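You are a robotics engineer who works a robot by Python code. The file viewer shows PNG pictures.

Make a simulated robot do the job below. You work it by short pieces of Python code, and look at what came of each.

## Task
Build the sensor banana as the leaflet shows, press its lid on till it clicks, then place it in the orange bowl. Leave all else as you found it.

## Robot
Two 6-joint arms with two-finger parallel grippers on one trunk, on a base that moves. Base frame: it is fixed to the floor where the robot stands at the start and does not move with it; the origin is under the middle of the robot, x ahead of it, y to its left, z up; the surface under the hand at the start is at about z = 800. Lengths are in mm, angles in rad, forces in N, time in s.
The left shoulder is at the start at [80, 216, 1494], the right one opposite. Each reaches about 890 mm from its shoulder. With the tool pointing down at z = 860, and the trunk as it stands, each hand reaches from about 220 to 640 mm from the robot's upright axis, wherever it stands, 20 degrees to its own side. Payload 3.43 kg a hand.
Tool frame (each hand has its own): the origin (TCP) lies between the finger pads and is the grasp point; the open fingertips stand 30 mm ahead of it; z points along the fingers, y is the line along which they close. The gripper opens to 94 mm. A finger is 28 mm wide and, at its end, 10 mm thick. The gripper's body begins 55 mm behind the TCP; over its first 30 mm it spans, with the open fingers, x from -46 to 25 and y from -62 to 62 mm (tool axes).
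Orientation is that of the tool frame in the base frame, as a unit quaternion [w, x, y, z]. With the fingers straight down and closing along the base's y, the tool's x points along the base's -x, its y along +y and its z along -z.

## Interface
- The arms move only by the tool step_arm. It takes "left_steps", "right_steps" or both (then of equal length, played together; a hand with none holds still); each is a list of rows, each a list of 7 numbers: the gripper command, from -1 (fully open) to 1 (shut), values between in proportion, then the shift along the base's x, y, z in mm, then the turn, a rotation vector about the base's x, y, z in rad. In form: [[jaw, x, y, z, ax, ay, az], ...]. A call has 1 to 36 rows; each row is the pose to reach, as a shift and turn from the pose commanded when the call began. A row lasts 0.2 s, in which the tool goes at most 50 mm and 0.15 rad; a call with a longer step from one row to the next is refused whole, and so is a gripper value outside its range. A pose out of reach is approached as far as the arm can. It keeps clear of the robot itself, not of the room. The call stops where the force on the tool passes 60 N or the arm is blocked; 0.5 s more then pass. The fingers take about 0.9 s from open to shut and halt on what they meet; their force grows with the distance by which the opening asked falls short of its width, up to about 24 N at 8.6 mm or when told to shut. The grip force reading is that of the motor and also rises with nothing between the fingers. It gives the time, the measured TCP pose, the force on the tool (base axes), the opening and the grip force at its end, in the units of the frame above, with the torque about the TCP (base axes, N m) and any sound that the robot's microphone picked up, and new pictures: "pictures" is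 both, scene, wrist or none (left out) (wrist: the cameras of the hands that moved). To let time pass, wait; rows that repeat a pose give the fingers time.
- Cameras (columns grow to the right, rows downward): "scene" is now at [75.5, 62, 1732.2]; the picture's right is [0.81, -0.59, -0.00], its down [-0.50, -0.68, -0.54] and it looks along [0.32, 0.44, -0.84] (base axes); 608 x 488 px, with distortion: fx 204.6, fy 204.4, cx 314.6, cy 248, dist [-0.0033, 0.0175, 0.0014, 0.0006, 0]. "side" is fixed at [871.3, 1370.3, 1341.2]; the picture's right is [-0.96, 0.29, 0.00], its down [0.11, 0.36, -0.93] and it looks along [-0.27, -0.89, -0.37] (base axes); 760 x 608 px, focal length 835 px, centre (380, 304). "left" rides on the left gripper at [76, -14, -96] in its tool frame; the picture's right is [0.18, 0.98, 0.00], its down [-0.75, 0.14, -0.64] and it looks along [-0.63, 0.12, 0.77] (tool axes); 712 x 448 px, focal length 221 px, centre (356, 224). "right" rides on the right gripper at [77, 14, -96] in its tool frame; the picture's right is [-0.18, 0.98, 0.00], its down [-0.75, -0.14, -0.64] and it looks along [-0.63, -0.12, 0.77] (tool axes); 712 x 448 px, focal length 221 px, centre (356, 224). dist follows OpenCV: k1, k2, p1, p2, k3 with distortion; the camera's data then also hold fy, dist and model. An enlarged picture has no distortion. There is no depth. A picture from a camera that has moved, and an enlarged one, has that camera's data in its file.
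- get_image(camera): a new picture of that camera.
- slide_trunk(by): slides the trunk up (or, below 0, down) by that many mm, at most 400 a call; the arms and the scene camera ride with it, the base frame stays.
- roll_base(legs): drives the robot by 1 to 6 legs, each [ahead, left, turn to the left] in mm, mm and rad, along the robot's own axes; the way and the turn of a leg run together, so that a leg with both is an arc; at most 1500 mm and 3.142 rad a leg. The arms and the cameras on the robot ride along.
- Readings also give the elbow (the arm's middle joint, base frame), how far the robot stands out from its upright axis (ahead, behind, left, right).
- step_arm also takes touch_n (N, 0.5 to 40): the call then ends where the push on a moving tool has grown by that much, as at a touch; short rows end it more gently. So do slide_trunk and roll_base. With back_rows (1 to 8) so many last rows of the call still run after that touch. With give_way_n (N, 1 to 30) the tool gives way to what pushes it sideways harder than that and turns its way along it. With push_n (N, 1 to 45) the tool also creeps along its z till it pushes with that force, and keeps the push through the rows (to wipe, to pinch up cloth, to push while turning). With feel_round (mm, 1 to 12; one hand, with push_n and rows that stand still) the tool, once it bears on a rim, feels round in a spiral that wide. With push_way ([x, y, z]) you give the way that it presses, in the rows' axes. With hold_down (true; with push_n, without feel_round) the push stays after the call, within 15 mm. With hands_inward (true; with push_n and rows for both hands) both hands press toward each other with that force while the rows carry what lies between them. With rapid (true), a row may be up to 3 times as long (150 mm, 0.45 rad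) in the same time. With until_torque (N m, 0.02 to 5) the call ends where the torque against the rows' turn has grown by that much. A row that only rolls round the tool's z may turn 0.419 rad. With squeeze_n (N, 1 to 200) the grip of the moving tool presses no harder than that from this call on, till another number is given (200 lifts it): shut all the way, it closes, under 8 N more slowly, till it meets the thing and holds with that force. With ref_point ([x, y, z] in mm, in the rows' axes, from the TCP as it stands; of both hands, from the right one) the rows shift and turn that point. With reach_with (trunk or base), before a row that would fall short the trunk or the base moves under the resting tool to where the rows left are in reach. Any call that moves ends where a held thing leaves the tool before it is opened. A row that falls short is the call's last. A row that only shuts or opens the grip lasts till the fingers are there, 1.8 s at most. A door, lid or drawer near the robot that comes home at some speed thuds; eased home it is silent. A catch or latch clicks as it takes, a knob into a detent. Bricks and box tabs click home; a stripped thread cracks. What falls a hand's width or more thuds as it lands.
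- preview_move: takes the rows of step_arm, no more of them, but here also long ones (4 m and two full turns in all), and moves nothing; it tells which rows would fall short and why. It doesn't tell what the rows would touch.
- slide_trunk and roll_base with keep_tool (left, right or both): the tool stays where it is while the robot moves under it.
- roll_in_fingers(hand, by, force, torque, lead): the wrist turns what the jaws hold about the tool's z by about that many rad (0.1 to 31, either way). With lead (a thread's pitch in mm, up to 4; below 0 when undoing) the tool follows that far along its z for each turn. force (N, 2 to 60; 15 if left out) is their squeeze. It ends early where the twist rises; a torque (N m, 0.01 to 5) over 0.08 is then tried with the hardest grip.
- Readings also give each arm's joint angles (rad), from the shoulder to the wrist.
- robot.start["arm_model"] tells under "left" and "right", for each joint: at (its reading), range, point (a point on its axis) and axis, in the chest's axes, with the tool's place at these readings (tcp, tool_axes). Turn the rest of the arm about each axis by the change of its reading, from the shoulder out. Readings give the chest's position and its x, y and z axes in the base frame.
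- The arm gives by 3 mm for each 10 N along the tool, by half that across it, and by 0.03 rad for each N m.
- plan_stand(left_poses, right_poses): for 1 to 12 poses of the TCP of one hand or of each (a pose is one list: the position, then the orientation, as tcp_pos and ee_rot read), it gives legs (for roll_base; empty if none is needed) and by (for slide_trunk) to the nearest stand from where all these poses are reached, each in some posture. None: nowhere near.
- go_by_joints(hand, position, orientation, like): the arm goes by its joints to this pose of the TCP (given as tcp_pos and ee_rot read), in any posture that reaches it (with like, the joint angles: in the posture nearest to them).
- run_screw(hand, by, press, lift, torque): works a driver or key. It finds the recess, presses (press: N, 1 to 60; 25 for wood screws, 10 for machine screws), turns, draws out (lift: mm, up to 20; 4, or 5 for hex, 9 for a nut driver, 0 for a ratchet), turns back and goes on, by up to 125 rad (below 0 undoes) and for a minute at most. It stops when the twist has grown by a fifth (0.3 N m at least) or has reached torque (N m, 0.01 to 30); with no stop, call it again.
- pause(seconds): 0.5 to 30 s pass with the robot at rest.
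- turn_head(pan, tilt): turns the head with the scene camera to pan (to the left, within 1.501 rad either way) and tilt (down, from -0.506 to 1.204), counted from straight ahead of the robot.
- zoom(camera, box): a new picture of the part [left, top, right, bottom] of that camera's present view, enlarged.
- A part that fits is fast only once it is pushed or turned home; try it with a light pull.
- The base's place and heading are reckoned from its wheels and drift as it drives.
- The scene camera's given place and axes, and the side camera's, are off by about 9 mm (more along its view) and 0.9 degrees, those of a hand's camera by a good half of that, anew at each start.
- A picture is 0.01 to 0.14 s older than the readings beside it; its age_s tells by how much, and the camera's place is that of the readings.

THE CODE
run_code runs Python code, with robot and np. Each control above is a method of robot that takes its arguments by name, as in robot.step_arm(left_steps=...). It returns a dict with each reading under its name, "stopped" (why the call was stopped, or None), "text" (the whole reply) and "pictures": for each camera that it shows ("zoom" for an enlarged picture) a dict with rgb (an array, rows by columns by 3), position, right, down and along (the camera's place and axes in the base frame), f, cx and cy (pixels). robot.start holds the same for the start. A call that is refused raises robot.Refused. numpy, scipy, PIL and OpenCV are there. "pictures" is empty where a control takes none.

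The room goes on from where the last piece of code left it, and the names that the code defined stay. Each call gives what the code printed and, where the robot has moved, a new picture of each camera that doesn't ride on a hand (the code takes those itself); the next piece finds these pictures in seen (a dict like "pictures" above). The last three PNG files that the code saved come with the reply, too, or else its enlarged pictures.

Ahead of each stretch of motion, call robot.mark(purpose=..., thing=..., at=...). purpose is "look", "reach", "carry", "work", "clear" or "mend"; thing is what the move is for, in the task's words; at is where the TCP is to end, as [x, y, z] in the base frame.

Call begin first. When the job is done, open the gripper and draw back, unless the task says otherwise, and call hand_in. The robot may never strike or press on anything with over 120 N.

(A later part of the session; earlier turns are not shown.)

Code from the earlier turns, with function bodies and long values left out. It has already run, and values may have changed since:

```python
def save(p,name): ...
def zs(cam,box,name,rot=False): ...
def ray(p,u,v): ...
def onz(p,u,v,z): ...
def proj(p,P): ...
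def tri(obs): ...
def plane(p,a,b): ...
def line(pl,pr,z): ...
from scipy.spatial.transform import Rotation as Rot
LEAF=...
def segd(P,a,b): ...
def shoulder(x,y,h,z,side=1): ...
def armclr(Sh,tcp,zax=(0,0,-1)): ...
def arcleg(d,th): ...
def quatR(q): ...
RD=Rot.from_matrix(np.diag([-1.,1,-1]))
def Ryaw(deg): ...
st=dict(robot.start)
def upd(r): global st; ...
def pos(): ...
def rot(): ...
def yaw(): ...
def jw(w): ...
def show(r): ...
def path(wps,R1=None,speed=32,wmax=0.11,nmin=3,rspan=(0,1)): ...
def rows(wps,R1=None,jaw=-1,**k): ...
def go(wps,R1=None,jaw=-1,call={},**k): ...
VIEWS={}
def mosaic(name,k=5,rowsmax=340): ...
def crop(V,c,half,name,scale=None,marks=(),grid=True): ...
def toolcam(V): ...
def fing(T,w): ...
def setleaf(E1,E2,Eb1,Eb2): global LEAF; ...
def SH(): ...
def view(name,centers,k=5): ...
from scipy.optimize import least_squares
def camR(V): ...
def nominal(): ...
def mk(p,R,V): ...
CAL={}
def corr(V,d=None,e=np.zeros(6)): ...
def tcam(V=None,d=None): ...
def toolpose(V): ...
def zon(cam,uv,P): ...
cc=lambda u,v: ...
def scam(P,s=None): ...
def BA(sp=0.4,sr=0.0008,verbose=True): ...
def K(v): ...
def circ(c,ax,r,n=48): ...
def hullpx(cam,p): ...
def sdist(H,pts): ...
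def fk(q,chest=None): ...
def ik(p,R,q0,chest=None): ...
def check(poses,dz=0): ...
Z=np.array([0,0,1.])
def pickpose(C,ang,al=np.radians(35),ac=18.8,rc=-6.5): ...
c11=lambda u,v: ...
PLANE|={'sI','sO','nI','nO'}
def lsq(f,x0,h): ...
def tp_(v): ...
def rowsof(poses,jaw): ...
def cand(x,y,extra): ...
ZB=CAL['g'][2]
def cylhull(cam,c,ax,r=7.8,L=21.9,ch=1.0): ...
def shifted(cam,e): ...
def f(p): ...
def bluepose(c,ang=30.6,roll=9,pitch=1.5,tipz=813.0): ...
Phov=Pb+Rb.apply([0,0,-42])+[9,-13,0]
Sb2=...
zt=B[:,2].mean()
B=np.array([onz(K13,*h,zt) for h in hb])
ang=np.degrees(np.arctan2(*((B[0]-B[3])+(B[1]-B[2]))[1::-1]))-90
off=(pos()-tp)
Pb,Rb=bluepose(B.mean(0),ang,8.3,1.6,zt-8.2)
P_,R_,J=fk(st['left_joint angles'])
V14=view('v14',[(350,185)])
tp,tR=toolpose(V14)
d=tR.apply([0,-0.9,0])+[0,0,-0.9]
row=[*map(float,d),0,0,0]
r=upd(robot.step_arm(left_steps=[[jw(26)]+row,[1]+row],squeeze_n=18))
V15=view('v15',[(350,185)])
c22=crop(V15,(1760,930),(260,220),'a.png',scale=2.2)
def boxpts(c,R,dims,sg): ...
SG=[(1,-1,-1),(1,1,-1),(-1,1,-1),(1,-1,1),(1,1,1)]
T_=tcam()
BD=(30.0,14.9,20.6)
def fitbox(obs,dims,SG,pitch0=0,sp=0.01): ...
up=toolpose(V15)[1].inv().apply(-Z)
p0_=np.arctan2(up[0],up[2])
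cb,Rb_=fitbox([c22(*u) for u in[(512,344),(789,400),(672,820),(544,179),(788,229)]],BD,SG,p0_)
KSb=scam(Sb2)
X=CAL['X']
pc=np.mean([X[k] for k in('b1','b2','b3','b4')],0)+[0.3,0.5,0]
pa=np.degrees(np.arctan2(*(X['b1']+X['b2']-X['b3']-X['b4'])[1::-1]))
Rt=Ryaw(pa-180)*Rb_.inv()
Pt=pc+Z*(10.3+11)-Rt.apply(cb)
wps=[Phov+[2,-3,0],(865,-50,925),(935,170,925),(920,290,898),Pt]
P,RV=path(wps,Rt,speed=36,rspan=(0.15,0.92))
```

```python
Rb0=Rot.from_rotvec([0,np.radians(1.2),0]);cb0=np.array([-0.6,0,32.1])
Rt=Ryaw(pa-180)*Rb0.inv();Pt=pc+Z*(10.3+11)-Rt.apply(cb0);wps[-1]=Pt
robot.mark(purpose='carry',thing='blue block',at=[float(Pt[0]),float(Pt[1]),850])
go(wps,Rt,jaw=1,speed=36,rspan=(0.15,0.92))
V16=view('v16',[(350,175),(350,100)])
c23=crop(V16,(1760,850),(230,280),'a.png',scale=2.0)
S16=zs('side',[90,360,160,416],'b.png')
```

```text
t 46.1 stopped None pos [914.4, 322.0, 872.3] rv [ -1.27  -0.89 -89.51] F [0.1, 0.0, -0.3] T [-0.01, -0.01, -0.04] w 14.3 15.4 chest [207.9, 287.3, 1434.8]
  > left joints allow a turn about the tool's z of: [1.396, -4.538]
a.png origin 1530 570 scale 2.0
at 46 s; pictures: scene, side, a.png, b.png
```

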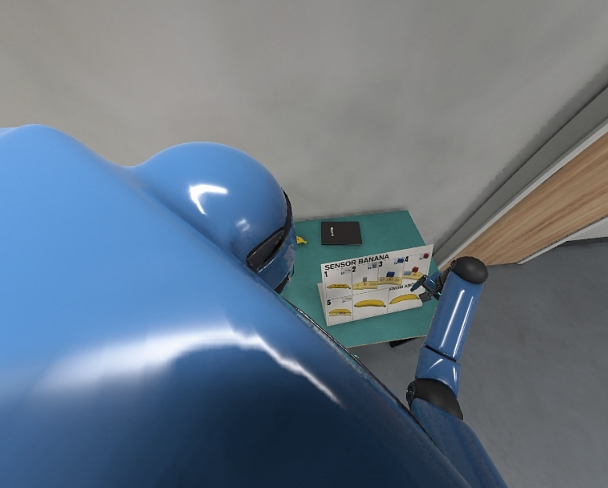

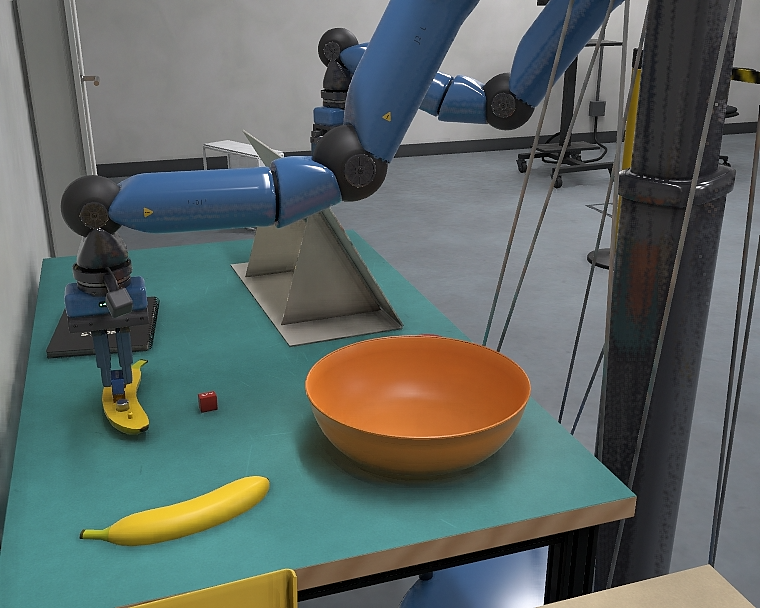

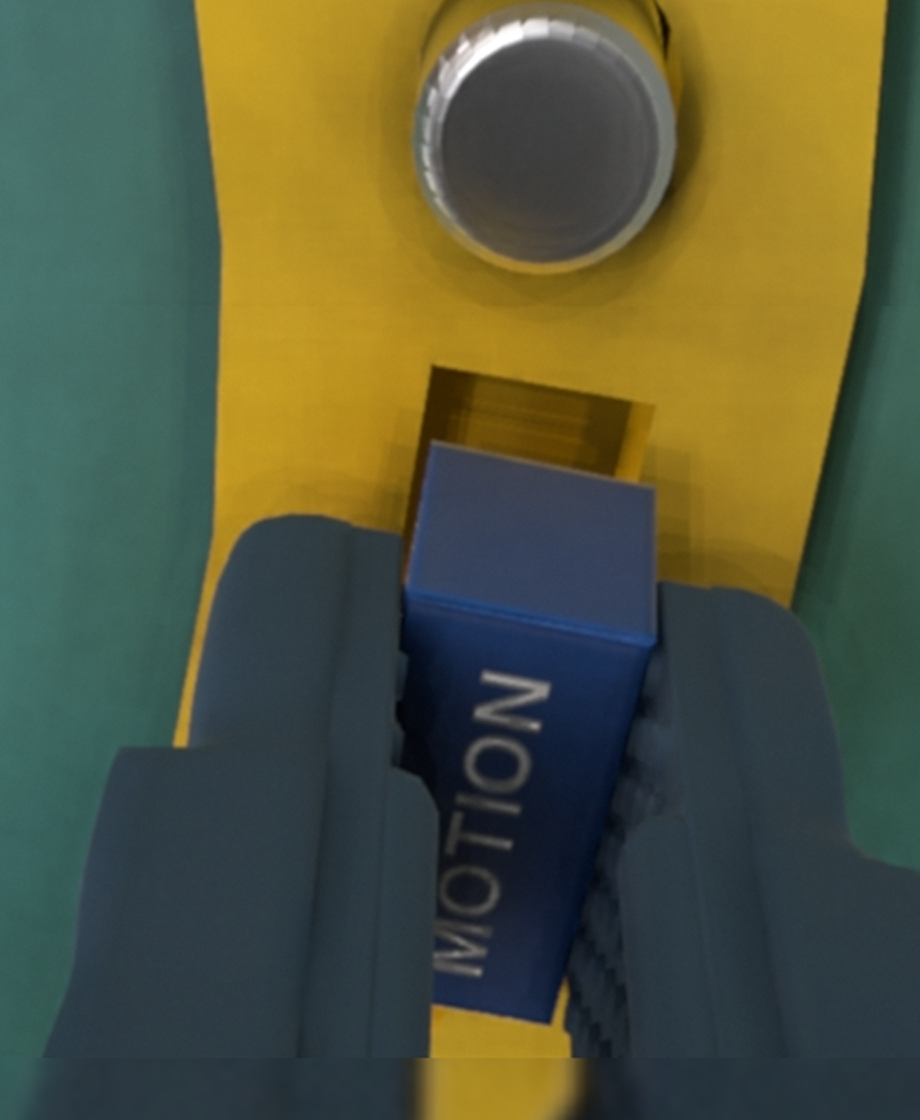

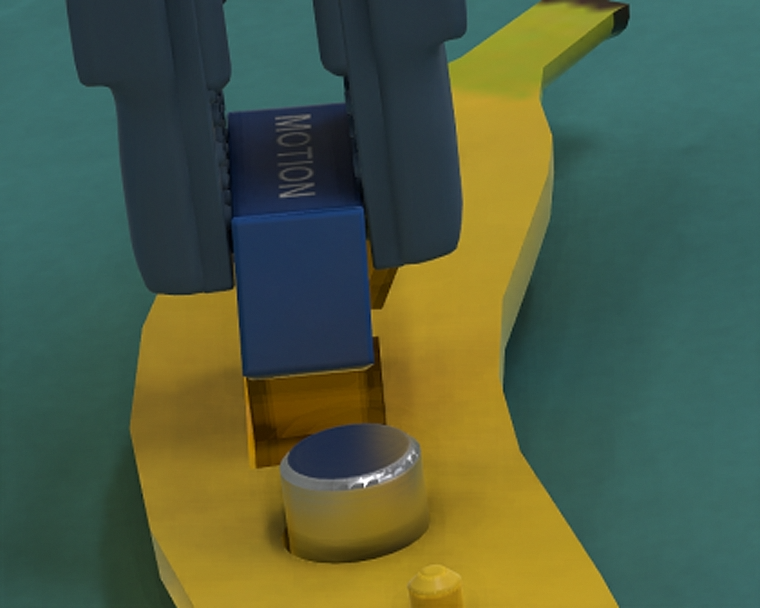

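```python
XB={k:X[k]+[0.25,0.42,0] for k in PLANE}
def fitins(v,Sv,hp,hb,sb,dims,c0,yaw0):
    Kh=K(v);Ks=scam(Sv);R0=Ryaw(yaw0)
    def f(p):
        kh=shifted(Kh,p[:3]);R=Rot.from_rotvec(p[6:9])*R0;dm=np.array(dims)+p[9:12]
        return np.r_[p[:3]/0.8,p[9:12]/0.2,p[6:9]/0.05,np.ravel([proj(kh,XB[k])-uv for k,uv in hp.items()])/0.5,np.ravel([proj(kh,boxpts(p[3:6],R,dm,sg))-uv for sg,uv in hb.items()])/0.7,np.ravel([proj(Ks,boxpts(p[3:6],R,dm,sg))-uv for sg,uv in sb.items()])/1.0]
    s=least_squares(f,np.r_[0,0,0,c0,np.zeros(6)]);p=s.x;sd=np.sqrt(np.diag(np.linalg.inv(s.jac.T@s.jac)))
    print('cam shift',p[:3],'centre',p[3:6],sd[3:6],'rot err',np.degrees(p[6:9]),np.degrees(sd[6:9]),'dims',np.array(dims)+p[9:12],'res',s.fun[9:])
    return p
p=fitins('v16',S16,{'b2':c23(432,364),'b1':c23(656,405)},
 {(1,-1,1):c23(431,441),(1,1,1):c23(656,488),(1,-1,-1):c23(403,593),(1,1,-1):c23(657,644),(-1,1,-1):c23(552,1025)},
 {(1,1,-1):(232,219),(1,-1,-1):(363,205),(1,1,1):(244,379),(1,-1,1):(373,365),(-1,1,-1):(229,113)},BD,pc+21*Z,pa-180)
pc=np.mean([XB[k] for k in('b1','b2','b3','b4')],0);print(pc)
Rw=Rot.from_rotvec(p[6:9])*Ryaw(pa-180);bot=[(1,-1,1),(1,1,1),(-1,1,1),(-1,-1,1)]
print(boxpts(p[3:6],Rw,BD,bot),np.array([XB[k] for k in('b2','b1','b4','b3')]))
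crop(S16,(310,290),(130,200),'b.png',scale=2.5,marks=[proj(scam(S16),boxpts(p[3:6],Rw,BD,[(1,-1,1),(1,1,1),(1,1,-1),(1,-1,-1)])),proj(scam(S16),[XB[k] for k in('b2','b1','b4','b3')])])
```

```text
cam shift [ 0.34  0.08 -0.16] centre [915.82 321.19 841.71] [0.05 0.14 0.1 ] rot err [-0.02 -2.84 -0.62] [0.23 0.18 0.17] dims [29.62 14.94 20.8 ] res [ 0.44  0.46 -1.79 -0.96  0.97 -0.63 -0.25 -0.82  1.92  0.51 -0.46  0.38 -0.57  1.12  0.03 -0.2   1.53  2.06 -0.23 -1.76  2.33 -0.07 -1.29  0.24]
[916.54 320.94 819.67]
[[908.82 336.15 831.04]
 [923.7  336.21 831.78]
 [923.83 306.21 831.8 ]
 [908.95 306.15 831.06]] [[908.48 336.18 819.68]
 [924.14 336.46 819.69]
 [924.7  305.68 819.66]
 [908.84 305.45 819.65]]
b.png origin 180 90 scale 2.5
at 46 s; pictures: b.png
```

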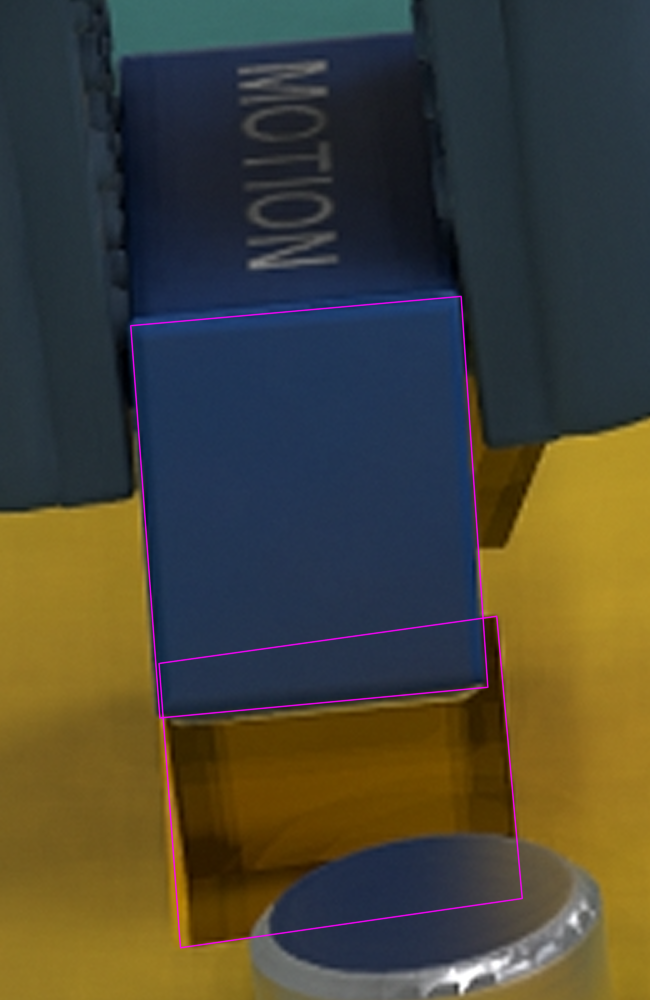

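```python
def correct(v,p,ctarget):
    tp=toolpose(VIEWS[v])[0]+p[:3];dR=Rot.from_rotvec(p[6:9]).inv()
    return ctarget+dR.apply(tp-p[3:6])-tp,dR.as_rotvec()
d,rv=correct('v16',p,pc+Z*(10.4+3.2));print(d,rv)
robot.mark(purpose='work',thing='blue block',at=[918,322,850])
r=upd(robot.step_arm(left_steps=[[1,*map(float,d*t),*map(float,rv*t)] for t in(0.4,0.8,1)]));show(r)
V17=view('v17',[(350,175)])
c24=crop(V17,(1780,900),(170,220),'a.png',scale=2.6)
S17=zs('side',[90,360,160,416],'b.png')
c25=crop(S17,(310,330),(130,200),'b.png',scale=2.5)
```

```text
[ 2.26 -0.25 -8.47] [0.   0.05 0.01]
t 47.2 stopped None pos [919.0, 322.4, 864.4] rv [ -3.43   1.14 -88.76] F [0.0, 0.1, 0.6] T [-0.02, 0.03, 0.02] w 14.3 15.0 chest [207.9, 287.5, 1434.9]
  > left joints allow a turn about the tool's z of: [1.396, -4.538]
a.png origin 1610 680 scale 2.6
b.png origin 180 130 scale 2.5
at 47 s; pictures: scene, side, a.png, b.png
```

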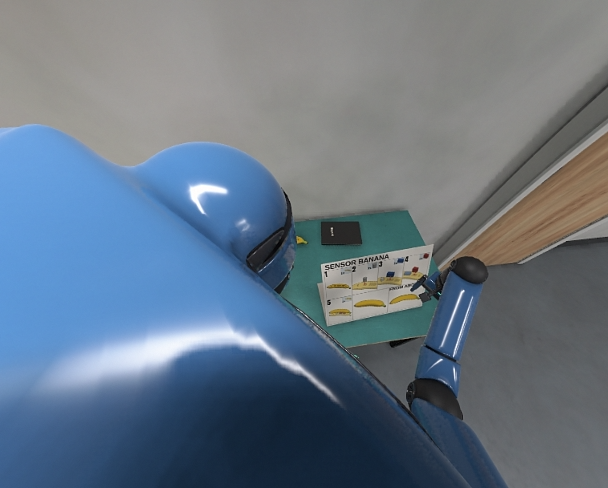

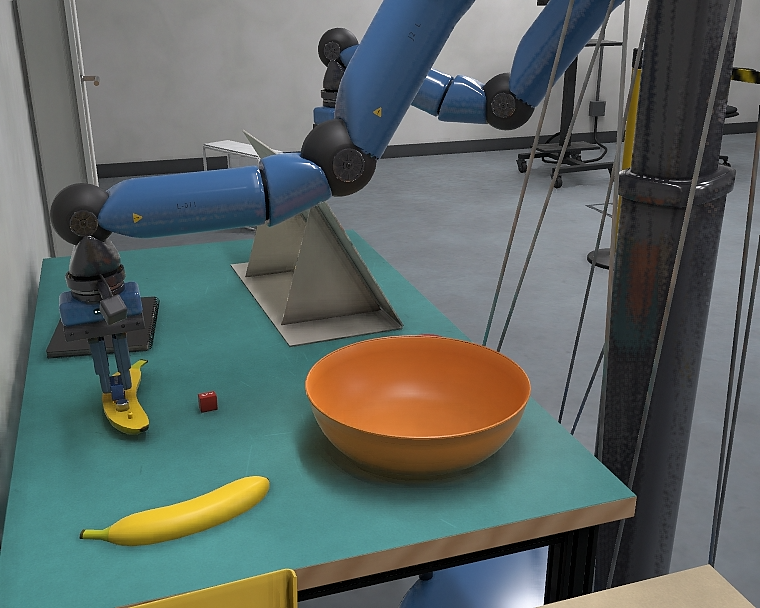

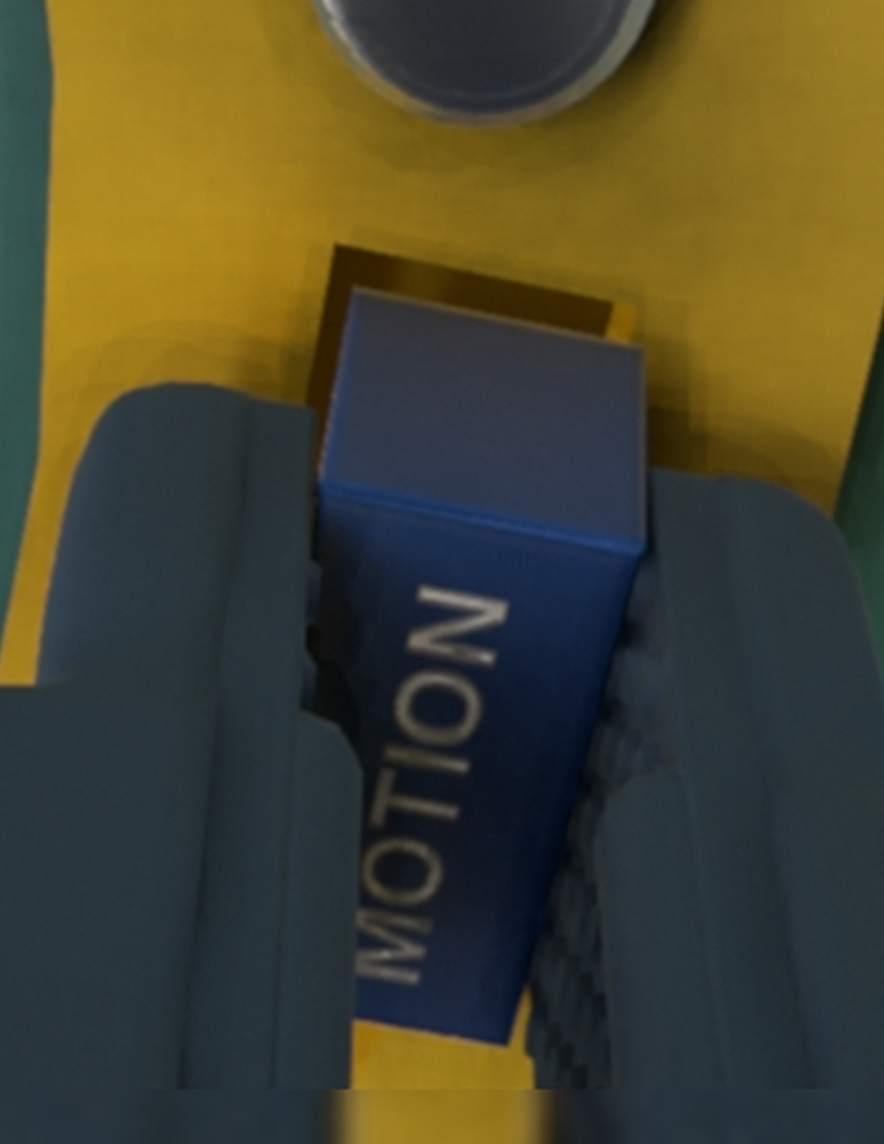

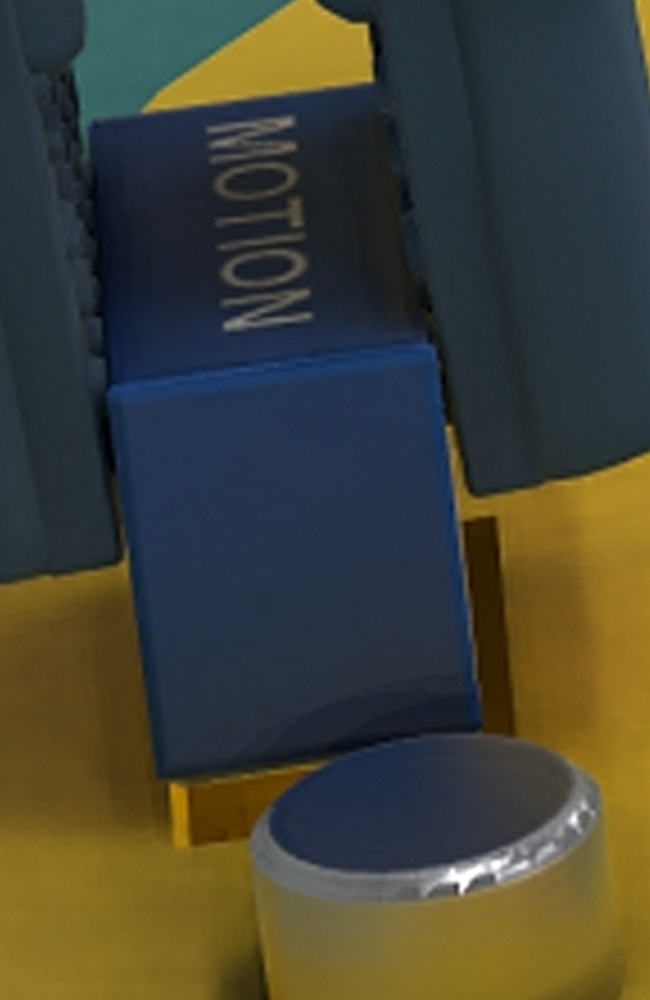

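```python
p=fitins('v17',S17,{'b2':c24(335,243),'b1':c24(637,306)},
 {(1,-1,1):c24(353,286),(1,1,1):c24(645,348),(1,-1,-1):c24(317,483),(1,1,-1):c24(646,549),(-1,1,-1):c24(510,1047)},
 {(1,1,-1):c25(107,388),(1,-1,-1):c25(435,342),(1,1,1):c25(159,783),(1,-1,1):c25(484,732),(-1,1,-1):c25(90,124)},BD,pc+14*Z,pa-180)
Rw=Rot.from_rotvec(p[6:9])*Ryaw(pa-180);bp=boxpts(p[3:6],Rw,BD,bot);print(bp,bp.mean(0)-pc)
```

```text
cam shift [ 0.   -0.94 -0.09] centre [917.51 321.1  833.61] [0.05 0.14 0.1 ] rot err [-0.06 -0.07  0.26] [0.24 0.18 0.17] dims [29.73 14.99 20.68] res [ 0.87 -0.23 -1.23  0.14  0.4  -0.41 -0.06 -1.04  1.03  0.52 -0.32  0.6  -0.71  0.42  0.11  0.9   0.97  0.94 -0.19 -1.44  0.86  0.1  -1.15 -0.4 ]
[[909.78 335.94 823.29]
 [924.68 336.23 823.31]
 [925.27 306.24 823.34]
 [910.37 305.94 823.32]] [0.99 0.14 3.65]
at 47 s; pictures: none, as the robot has not moved
```

```python
rw=[[1,-0.95,-0.1,dz,0,0,-0.003] for dz in(-1,-2.5,-4,-6,-9,-12,-14.5,-16,-17.5)]
r=upd(robot.step_arm(left_steps=rw,touch_n=5));show(r)
V18=view('v18',[(350,175)])
crop(V18,(1780,900),(220,220),'a.png',scale=2)
S18=zs('side',[90,360,160,416],'b.png')
```

```text
t 49.7 stopped stopped in row 9 (left hand): the force on the tool changed by as much as was asked; the commanded pose now lies on the row's line, as far along as the tool got pos [918.3, 322.6, 849.5] rv [ -3.17   1.14 -88.76] F [1.3, 0.3, 0.8] T [0.01, 0.0, -0.02] w 14.3 15.0 chest [207.7, 287.4, 1434.8]
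  > left joints allow a turn about the tool's z of: [1.396, -4.538]
  > stopped in row 9 (left hand): the force on the tool changed by as much as was asked; the commanded pose now lies on the row's line, as far along as the tool got
a.png origin 1560 680 scale 2
at 50 s; pictures: scene, side, a.png, b.png
```

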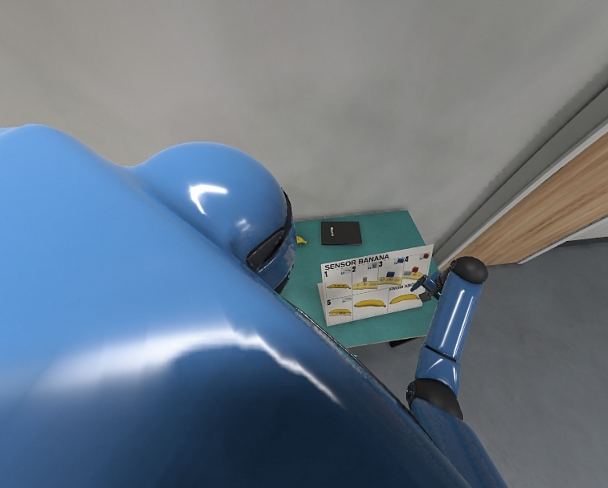

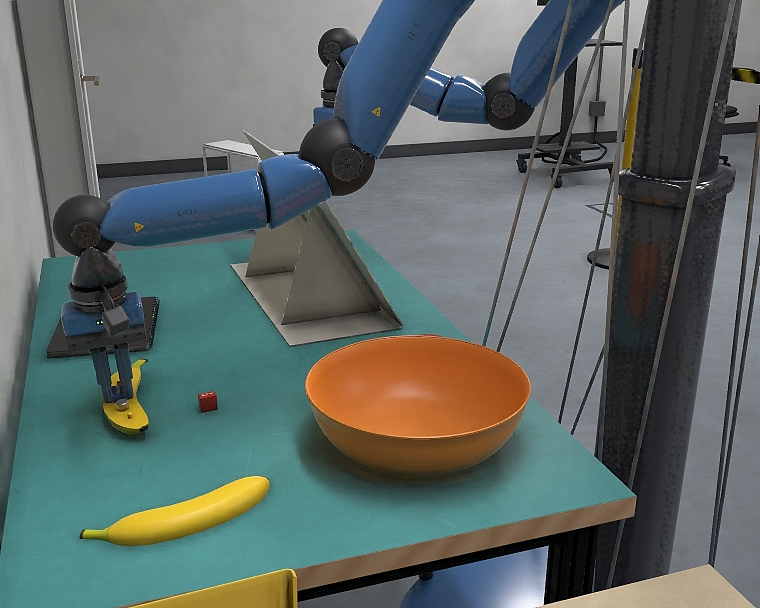

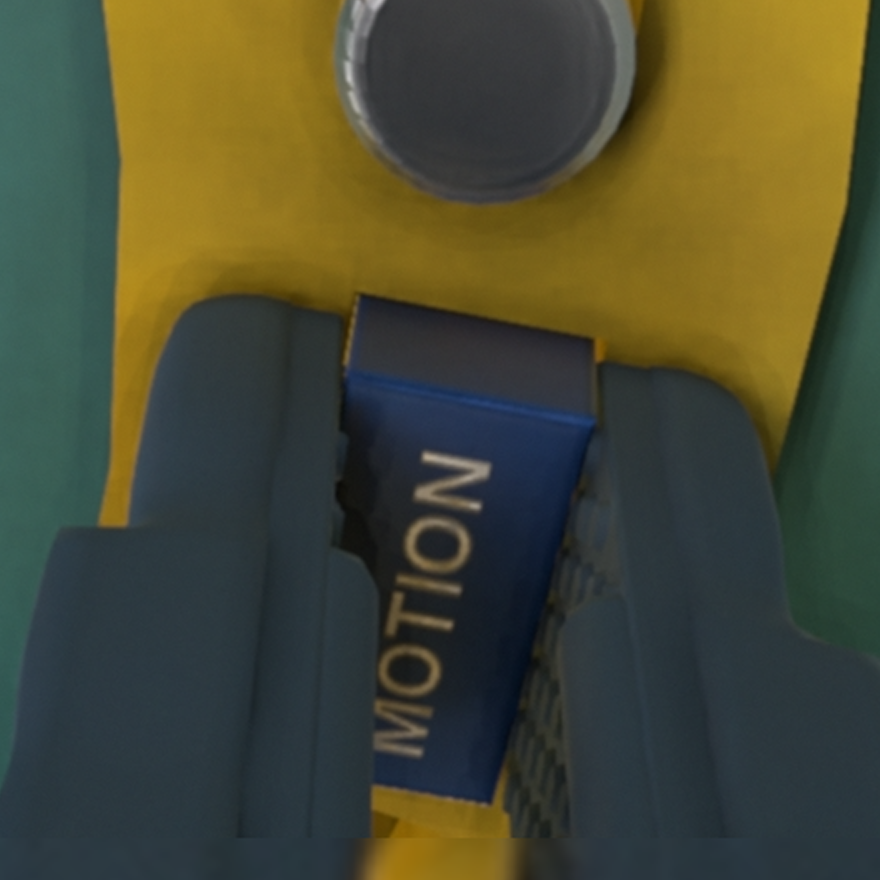

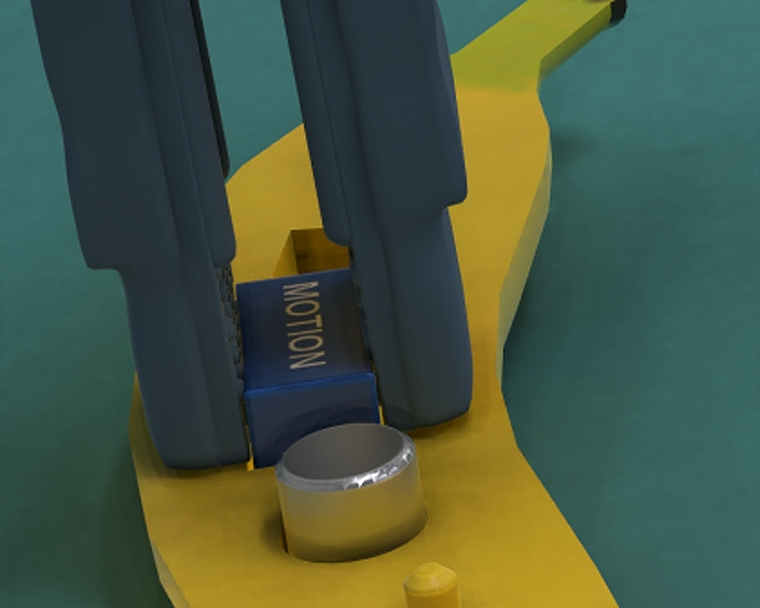

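```python
rc=np.mean([X[k] for k in('R1','R2','R3','R4')],0);ra=np.degrees(np.arctan2(*(X['R2']+X['R3']-X['R1']-X['R4'])[1::-1]));print(rc,ra)
wps=[(917,323,878),(865,338,892),(rc[0],rc[1],872)]
rw=rows(wps,Ryaw(ra),jw(40),wmax=0.145,rspan=(0.1,1));pv=robot.preview_move(left_steps=rw)['text'];print(pv,len(rw))
if 'every row' in pv:
    robot.mark(purpose='clear',thing='blue block',at=[917,323,878])
    r=upd(robot.step_arm(left_steps=[[jw(18),0,0,0.6,0,0,0],[jw(28),0,0,1.2,0,0,0]]));show(r)
    robot.mark(purpose='reach',thing='red block',at=[float(rc[0]),float(rc[1]),843])
    go(wps,Ryaw(ra),jaw=jw(40),wmax=0.145,rspan=(0.1,1))
    V19=view('v19',[(350,170)])
    c26=crop(V19,(1780,850),(220,200),'a.png',scale=2.4,marks=[proj(K('v19'),[X[k] for k in('R1','R2','R3','R4')])])
    Sb3=zs('side',[95,360,165,416],'c.png')
```

```text
[805.88 353.75 822.07] 7.115106524316425
every row is in reach 17
t 50.5 stopped None pos [917.8, 321.3, 851.6] rv [ -3.17   1.14 -88.76] F [0.0, 0.4, -0.3] T [0.01, 0.01, 0.02] w 28.3 0.0 chest [207.9, 287.4, 1434.8]
  > left joints allow a turn about the tool's z of: [1.396, -4.538]
t 54.3 stopped None pos [804.7, 354.9, 871.8] rv [-0.11  0.11  7.  ] F [0.5, -0.5, 0.4] T [0.0, 0.01, 0.02] w 40.4 0.0 chest [207.8, 287.4, 1434.8]
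  > left joints allow a turn about the tool's z of: [2.967, -2.967]
a.png origin 1560 650 scale 2.4
at 54 s; pictures: scene, side, a.png, c.png
```

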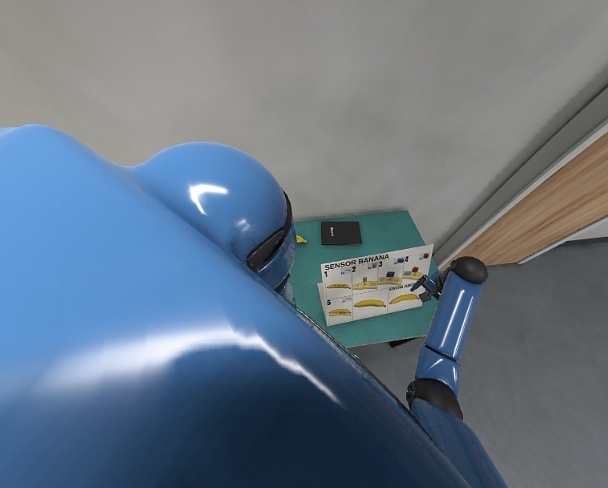

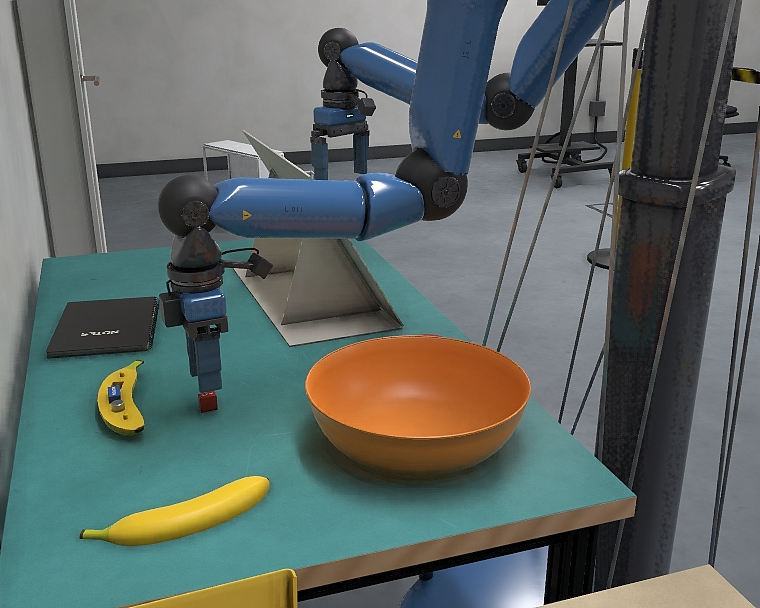

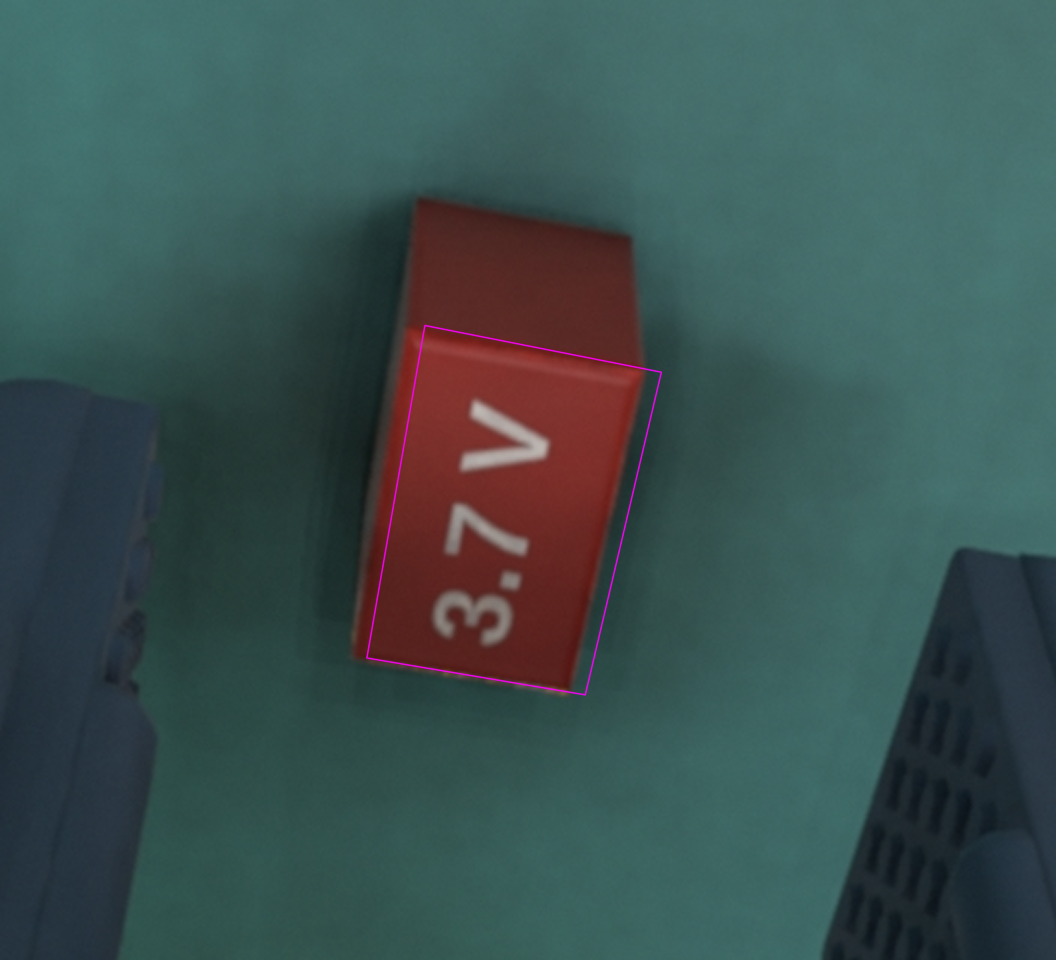

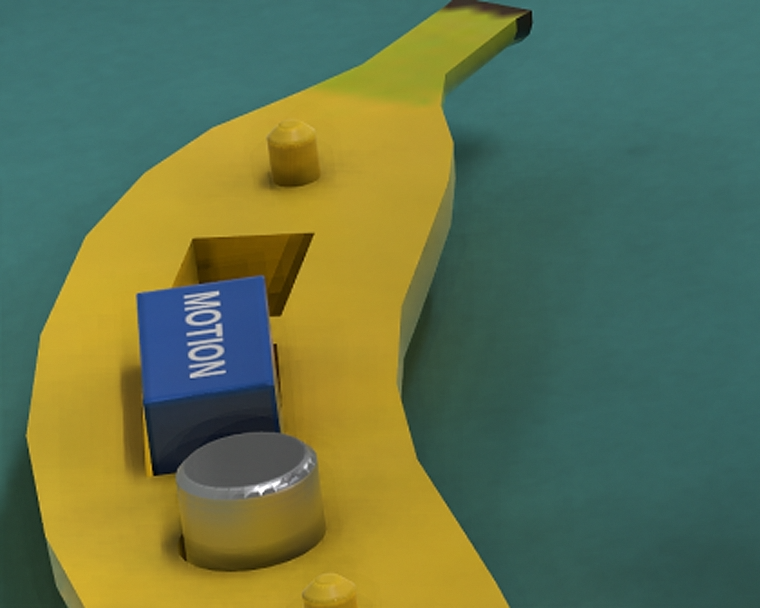

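```python
K19=K('v19');hb=[c26(*u) for u in[(406,328),(646,371),(571,694),(352,657)]]
Bq=np.array([onz(K19,*h,821.6) for h in hb]);print(Bq.mean(0),np.linalg.norm(Bq-np.roll(Bq,1,0),axis=1),zon(K19,c26(417,196),Bq[0]),zon(K19,c26(632,236),Bq[1]))
ang=np.degrees(np.arctan2(*((Bq[3]-Bq[0])+(Bq[2]-Bq[1]))[1::-1]));tp,tR=toolpose(V19);print(ang,tp,(tR*RD.inv()).as_rotvec(degrees=True))
tg=np.r_[Bq.mean(0)[:2],821.6-7.9+30]-tp+pos()
rw=rows([tg],Ryaw(ang),jw(28),speed=14);rw+=[[1]+rw[-1][1:]]
r=upd(robot.step_arm(left_steps=rw,squeeze_n=18));show(r)
V20=view('v20',[(350,185)])
c27=crop(V20,(1760,930),(220,200),'a.png',scale=2.4)
KSb=scam(Sb3)
for k,uv in dict(r3=(315,233),r4=(192,238.5),nI=(445,74),sI=(532,11),b1=(149,477)).items(): print(k,onz(KSb,*uv,ZB),onz(KSb,*uv,ZB)-X[k])
```

```text
[806.39 352.92 821.6 ] [21.83 14.08 21.91 13.99] (np.float64(801.4293103647612), np.float64(0.011880350718732632)) (np.float64(801.319999078883), np.float64(0.1756570528184063))
7.248811470368409 [807.03 354.71 871.3 ] [-0.18  0.19  7.07]
t 56.3 stopped None pos [804.2, 354.3, 842.7] rv [-0.23 -0.46  7.  ] F [0.1, -0.3, 1.0] T [-0.02, -0.04, 0.02] w 13.2 14.9 chest [207.8, 287.4, 1434.9]
  > left joints allow a turn about the tool's z of: [2.967, -2.967]
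a.png origin 1540 730 scale 2.4
r3 [909.2  275.98 819.67] [5.72 0.84 0.02]
r4 [923.93 272.92 819.67] [5.88 0.74 0.03]
nI [891.85 233.5  819.67] [ 6.01  0.53 -0.01]
sI [880.15 217.18 819.67] [ 5.75  0.71 -0.  ]
b1 [929.71 336.71 819.67] [ 5.82  0.68 -0.03]
at 56 s; pictures: scene, side, a.png
```

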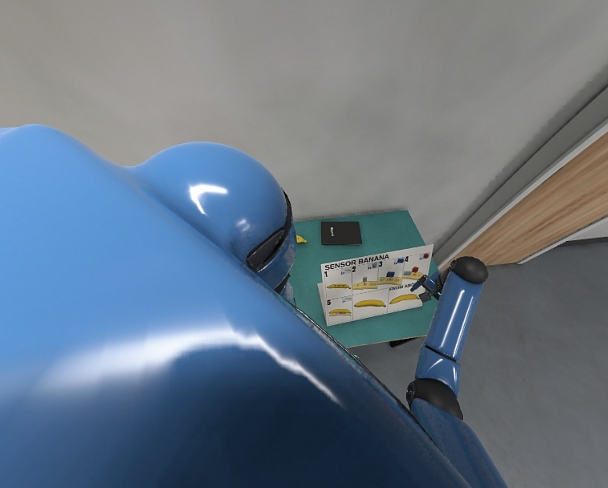

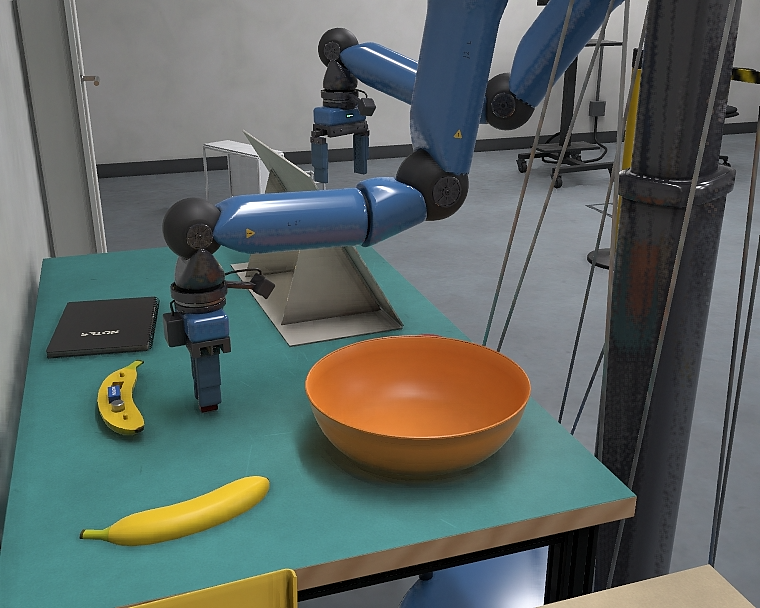

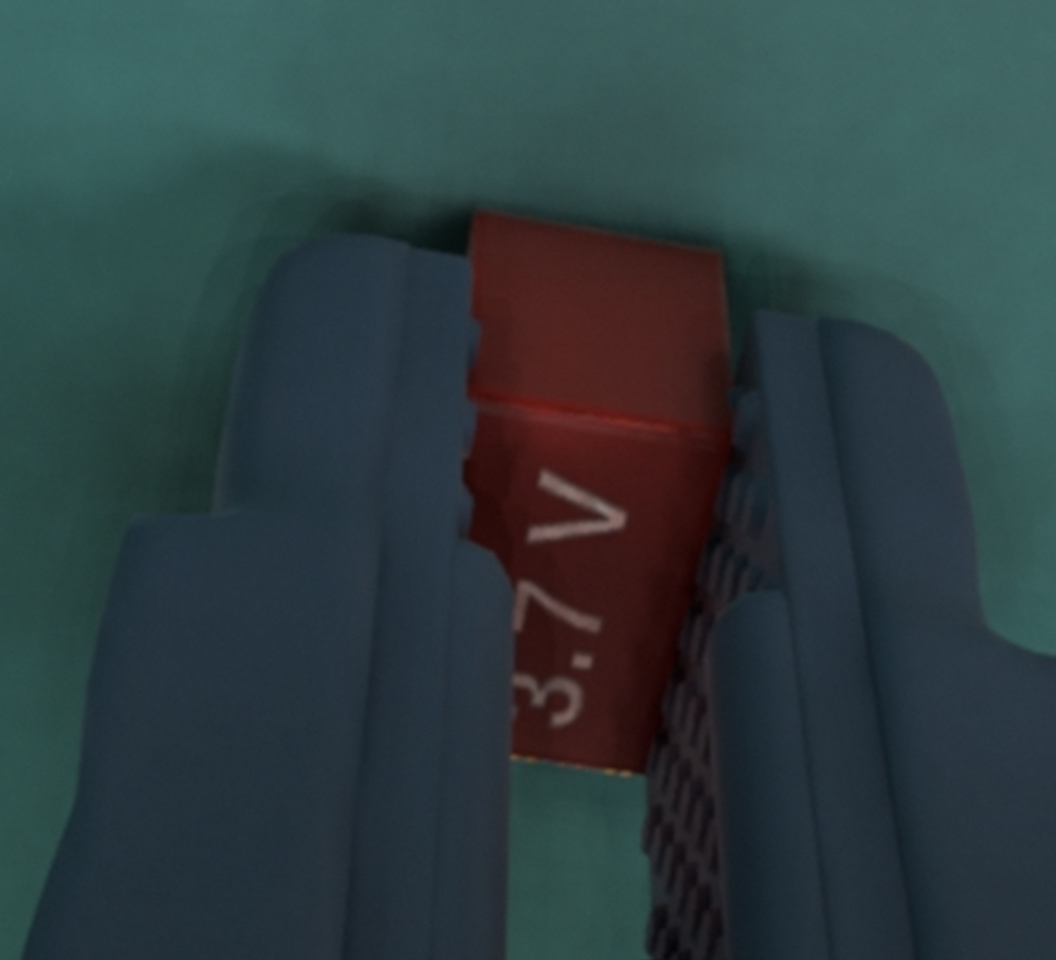

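```python
XB={k:X[k]+[5.83,0.7,0] for k in PLANE};RDm=(21.9,14.0,20.4)
cr,Rr_=fitbox([c27(*u) for u in[(464,389),(731,434),(644,775),(477,210),(722,252)]],RDm,SG,0.005)
pr=np.mean([XB[k] for k in('r1','r2','r3','r4')],0);pra=np.degrees(np.arctan2(*(XB['r1']+XB['r2']-XB['r3']-XB['r4'])[1::-1]));print(pr,pra)
Rt=Ryaw(pra);Pt=pr+Z*(10.2+7)-Rt.apply(cr)+0.5*(pos()-toolpose(V20)[0])*[1,1,0];print(Pt)
wps=[(808,352,868),(865,315,886),(Pt[0]-6,Pt[1]+2,881),Pt]
pv=robot.preview_move(left_steps=rows(wps,Rt,1,wmax=0.14,rspan=(0.05,0.92)))['text'];print(pv)
if 'every row' in pv:
    robot.mark(purpose='carry',thing='red block',at=[float(Pt[0]),float(Pt[1]),850])
    go(wps,Rt,jaw=1,wmax=0.14,rspan=(0.05,0.92))
    V21=view('v21',[(350,175),(350,100)])
    c28=crop(V21,(1780,880),(190,230),'a.png',scale=2.5)
    S21=zs('side',[85,350,155,406],'b.png')
    c29=crop(S21,(350,330),(140,200),'b.png',scale=2.5)
```

```text
in tool [-0.89 -0.02 33.77] [-0.62  0.3  -0.02] res [-1.02 -0.46  1.37  0.88  0.59 -0.81 -0.06 -0.49 -0.89  0.87 -0.07 -1.09  0.03 -0.03]
[918.81 285.57 819.67] 78.82617562940703
[917.91 284.58 870.64]
every row is in reach
t 59.4 stopped None pos [919.9, 283.8, 870.4] rv [ 0.25  0.37 79.04] F [-0.5, -0.1, 0.4] T [-0.01, -0.02, 0.01] w 13.2 14.4 chest [208.1, 287.4, 1434.8]
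  > left joints allow a turn about the tool's z of: [4.363, -1.396]
a.png origin 1590 650 scale 2.5
b.png origin 210 130 scale 2.5
at 59 s; pictures: scene, side, a.png, b.png
```

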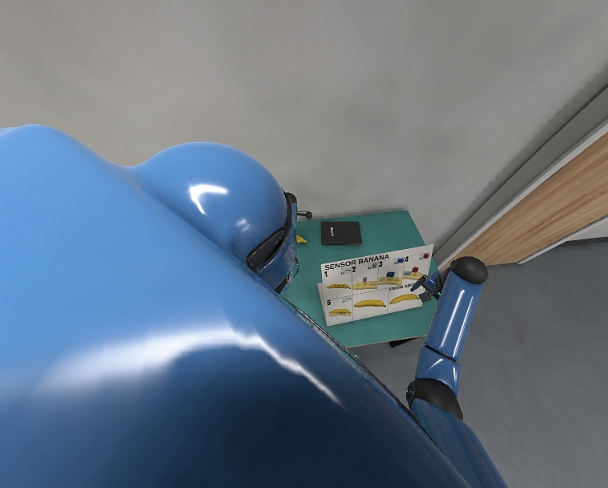

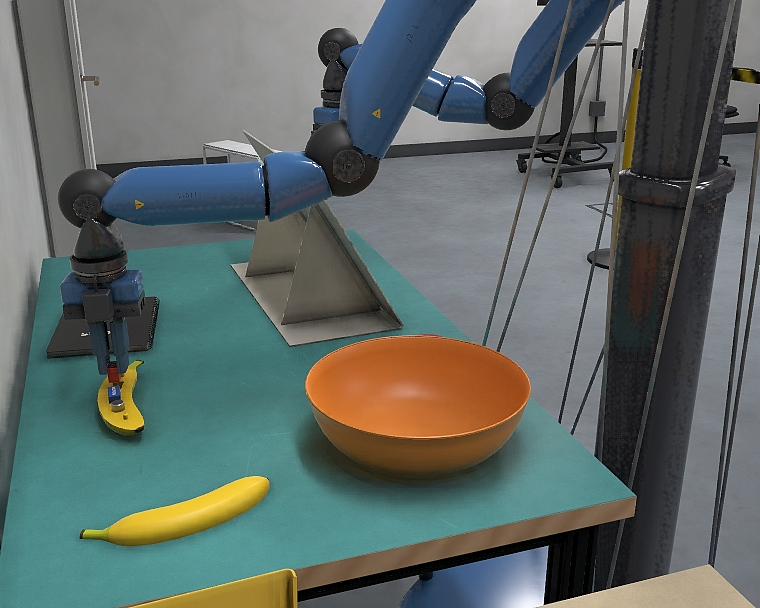

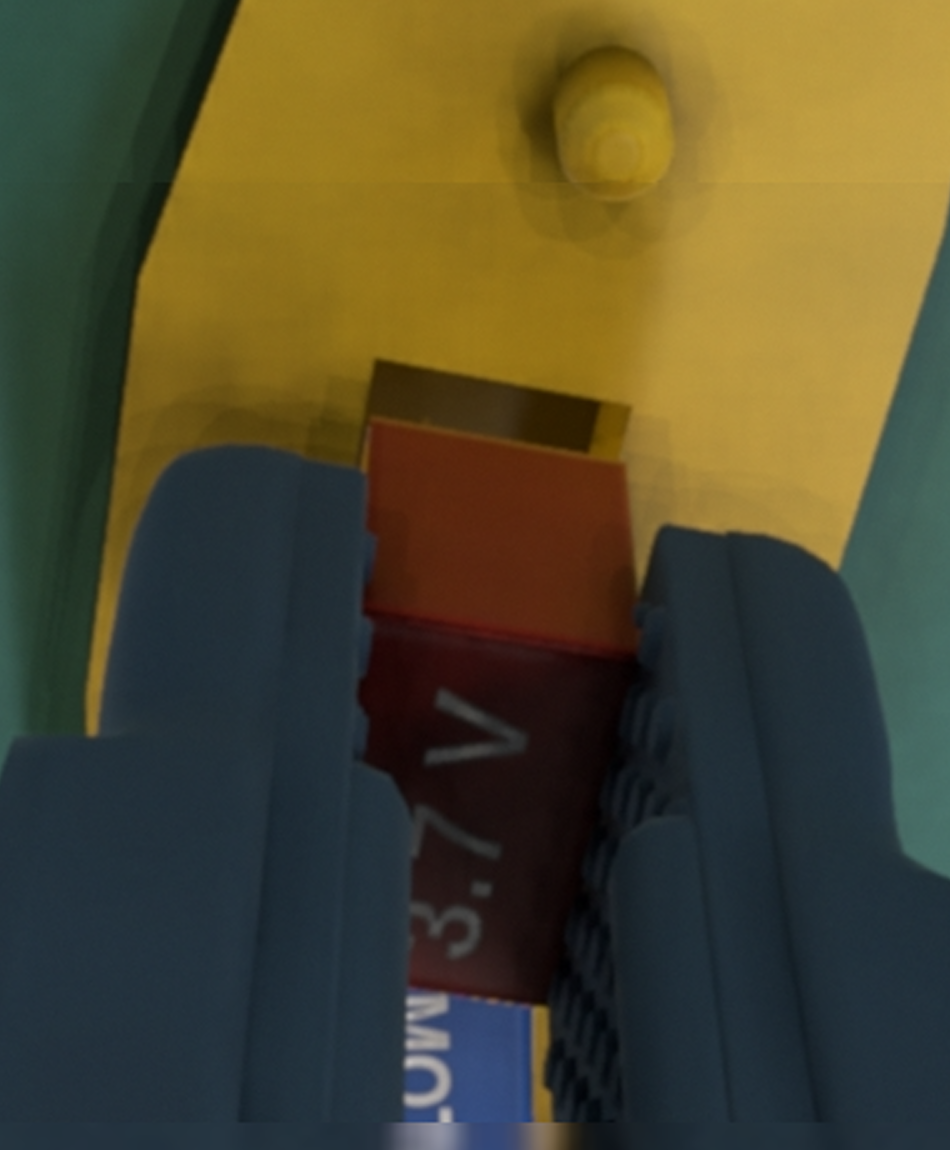

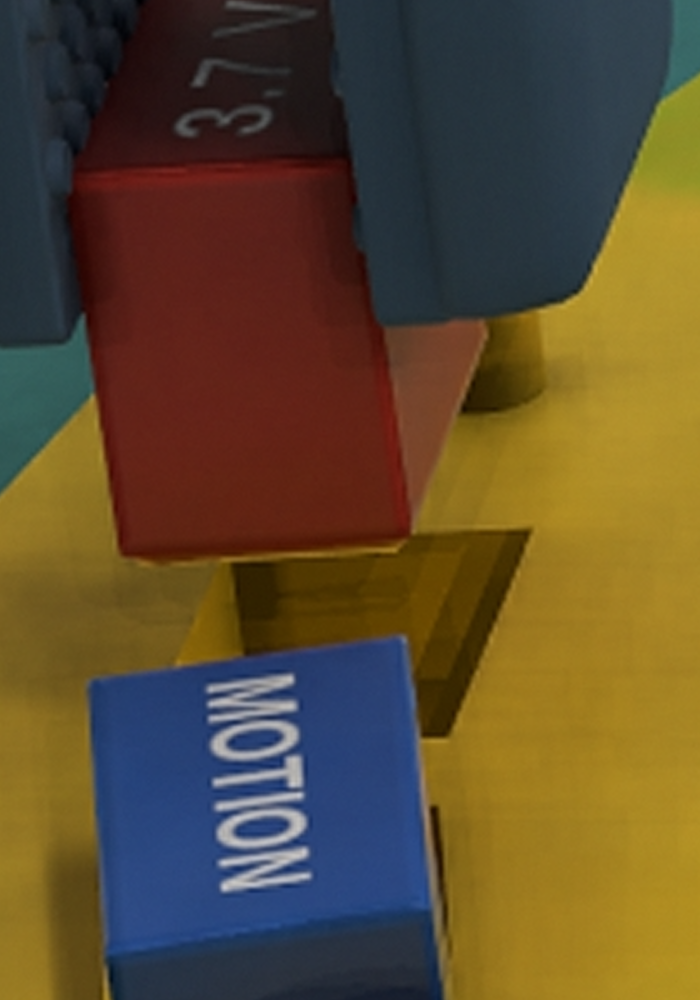

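```python
p=fitins('v21',S21,{'r4':c28(375,358),'r3':c28(632,407)},
 {(1,-1,1):c28(371,418),(1,1,1):c28(626,463),(1,1,-1):c28(638,658),(-1,1,-1):c28(548,1007)},
 {(-1,-1,-1):c29(72,172),(-1,1,-1):c29(352,158),(-1,-1,1):c29(120,556),(-1,1,1):c29(411,538),(1,1,1):c29(487,332)},RDm,pr+17*Z,pra)
Rw=Rot.from_rotvec(p[6:9])*Ryaw(pra);bp=boxpts(p[3:6],Rw,RDm,bot);print(bp,bp.mean(0)-pr,np.array([XB[k] for k in('r4','r3','r2','r1')]))
print(onz(scam(S21),*c29(532,529),ZB),onz(scam(S21),*c29(450,738),ZB))
```

```text
cam shift [-0.73 -0.8   0.3 ] centre [919.31 283.82 839.99] [0.04 0.09 0.07] rot err [-0.61  0.8   0.36] [0.24 0.2  0.2 ] dims [21.72 13.79 20.64] res [ 0.58  0.11 -0.39 -0.2   0.53 -0.55 -1.38 -0.2   1.03 -0.13 -0.45  0.94 -2.35  1.54  1.72  0.17  1.21 -1.35  0.04 -1.26 -0.42  1.08]
[[923.99 271.64 829.85]
 [910.24 274.27 830.01]
 [914.34 295.78 829.73]
 [928.09 293.15 829.56]] [ 0.35 -1.86 10.11] [[923.89 272.88 819.64]
 [909.31 275.83 819.64]
 [913.74 298.24 819.71]
 [928.32 295.34 819.7 ]]
[909.29 275.95 819.67] [913.74 298.39 819.67]
at 59 s; pictures: none, as the robot has not moved
```

```python
d,rv=correct('v21',p,pr+Z*20.3);print(d,rv)
robot.mark(purpose='work',thing='red block',at=[919,285.5,851])
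rw=[[1,float(d[0]*t),float(d[1]*t),dz,*map(float,rv*t)] for t,dz in((.6,-2.5),(1,-5.5),(1,-7.5),(1,-9.5),(1,-12),(1,-15),(1,-18),(1,-19.8))]
r=upd(robot.step_arm(left_steps=rw,touch_n=5));show(r)
V22=view('v22',[(350,175)])
crop(V22,(1780,900),(220,220),'a.png',scale=2)
S22=zs('side',[85,350,155,406],'b.png')
```

```text
[-0.96  1.4  -0.02] [ 0.01 -0.01 -0.01]
t 61.4 stopped None pos [917.4, 284.8, 850.8] rv [ 0.   -0.74 78.55] F [0.1, 0.7, 0.0] T [-0.03, 0.02, 0.02] w 13.2 14.7 chest [208.0, 287.4, 1434.8]
  > left joints allow a turn about the tool's z of: [4.363, -1.396]
a.png origin 1560 680 scale 2
at 61 s; pictures: scene, side, a.png, b.png
```

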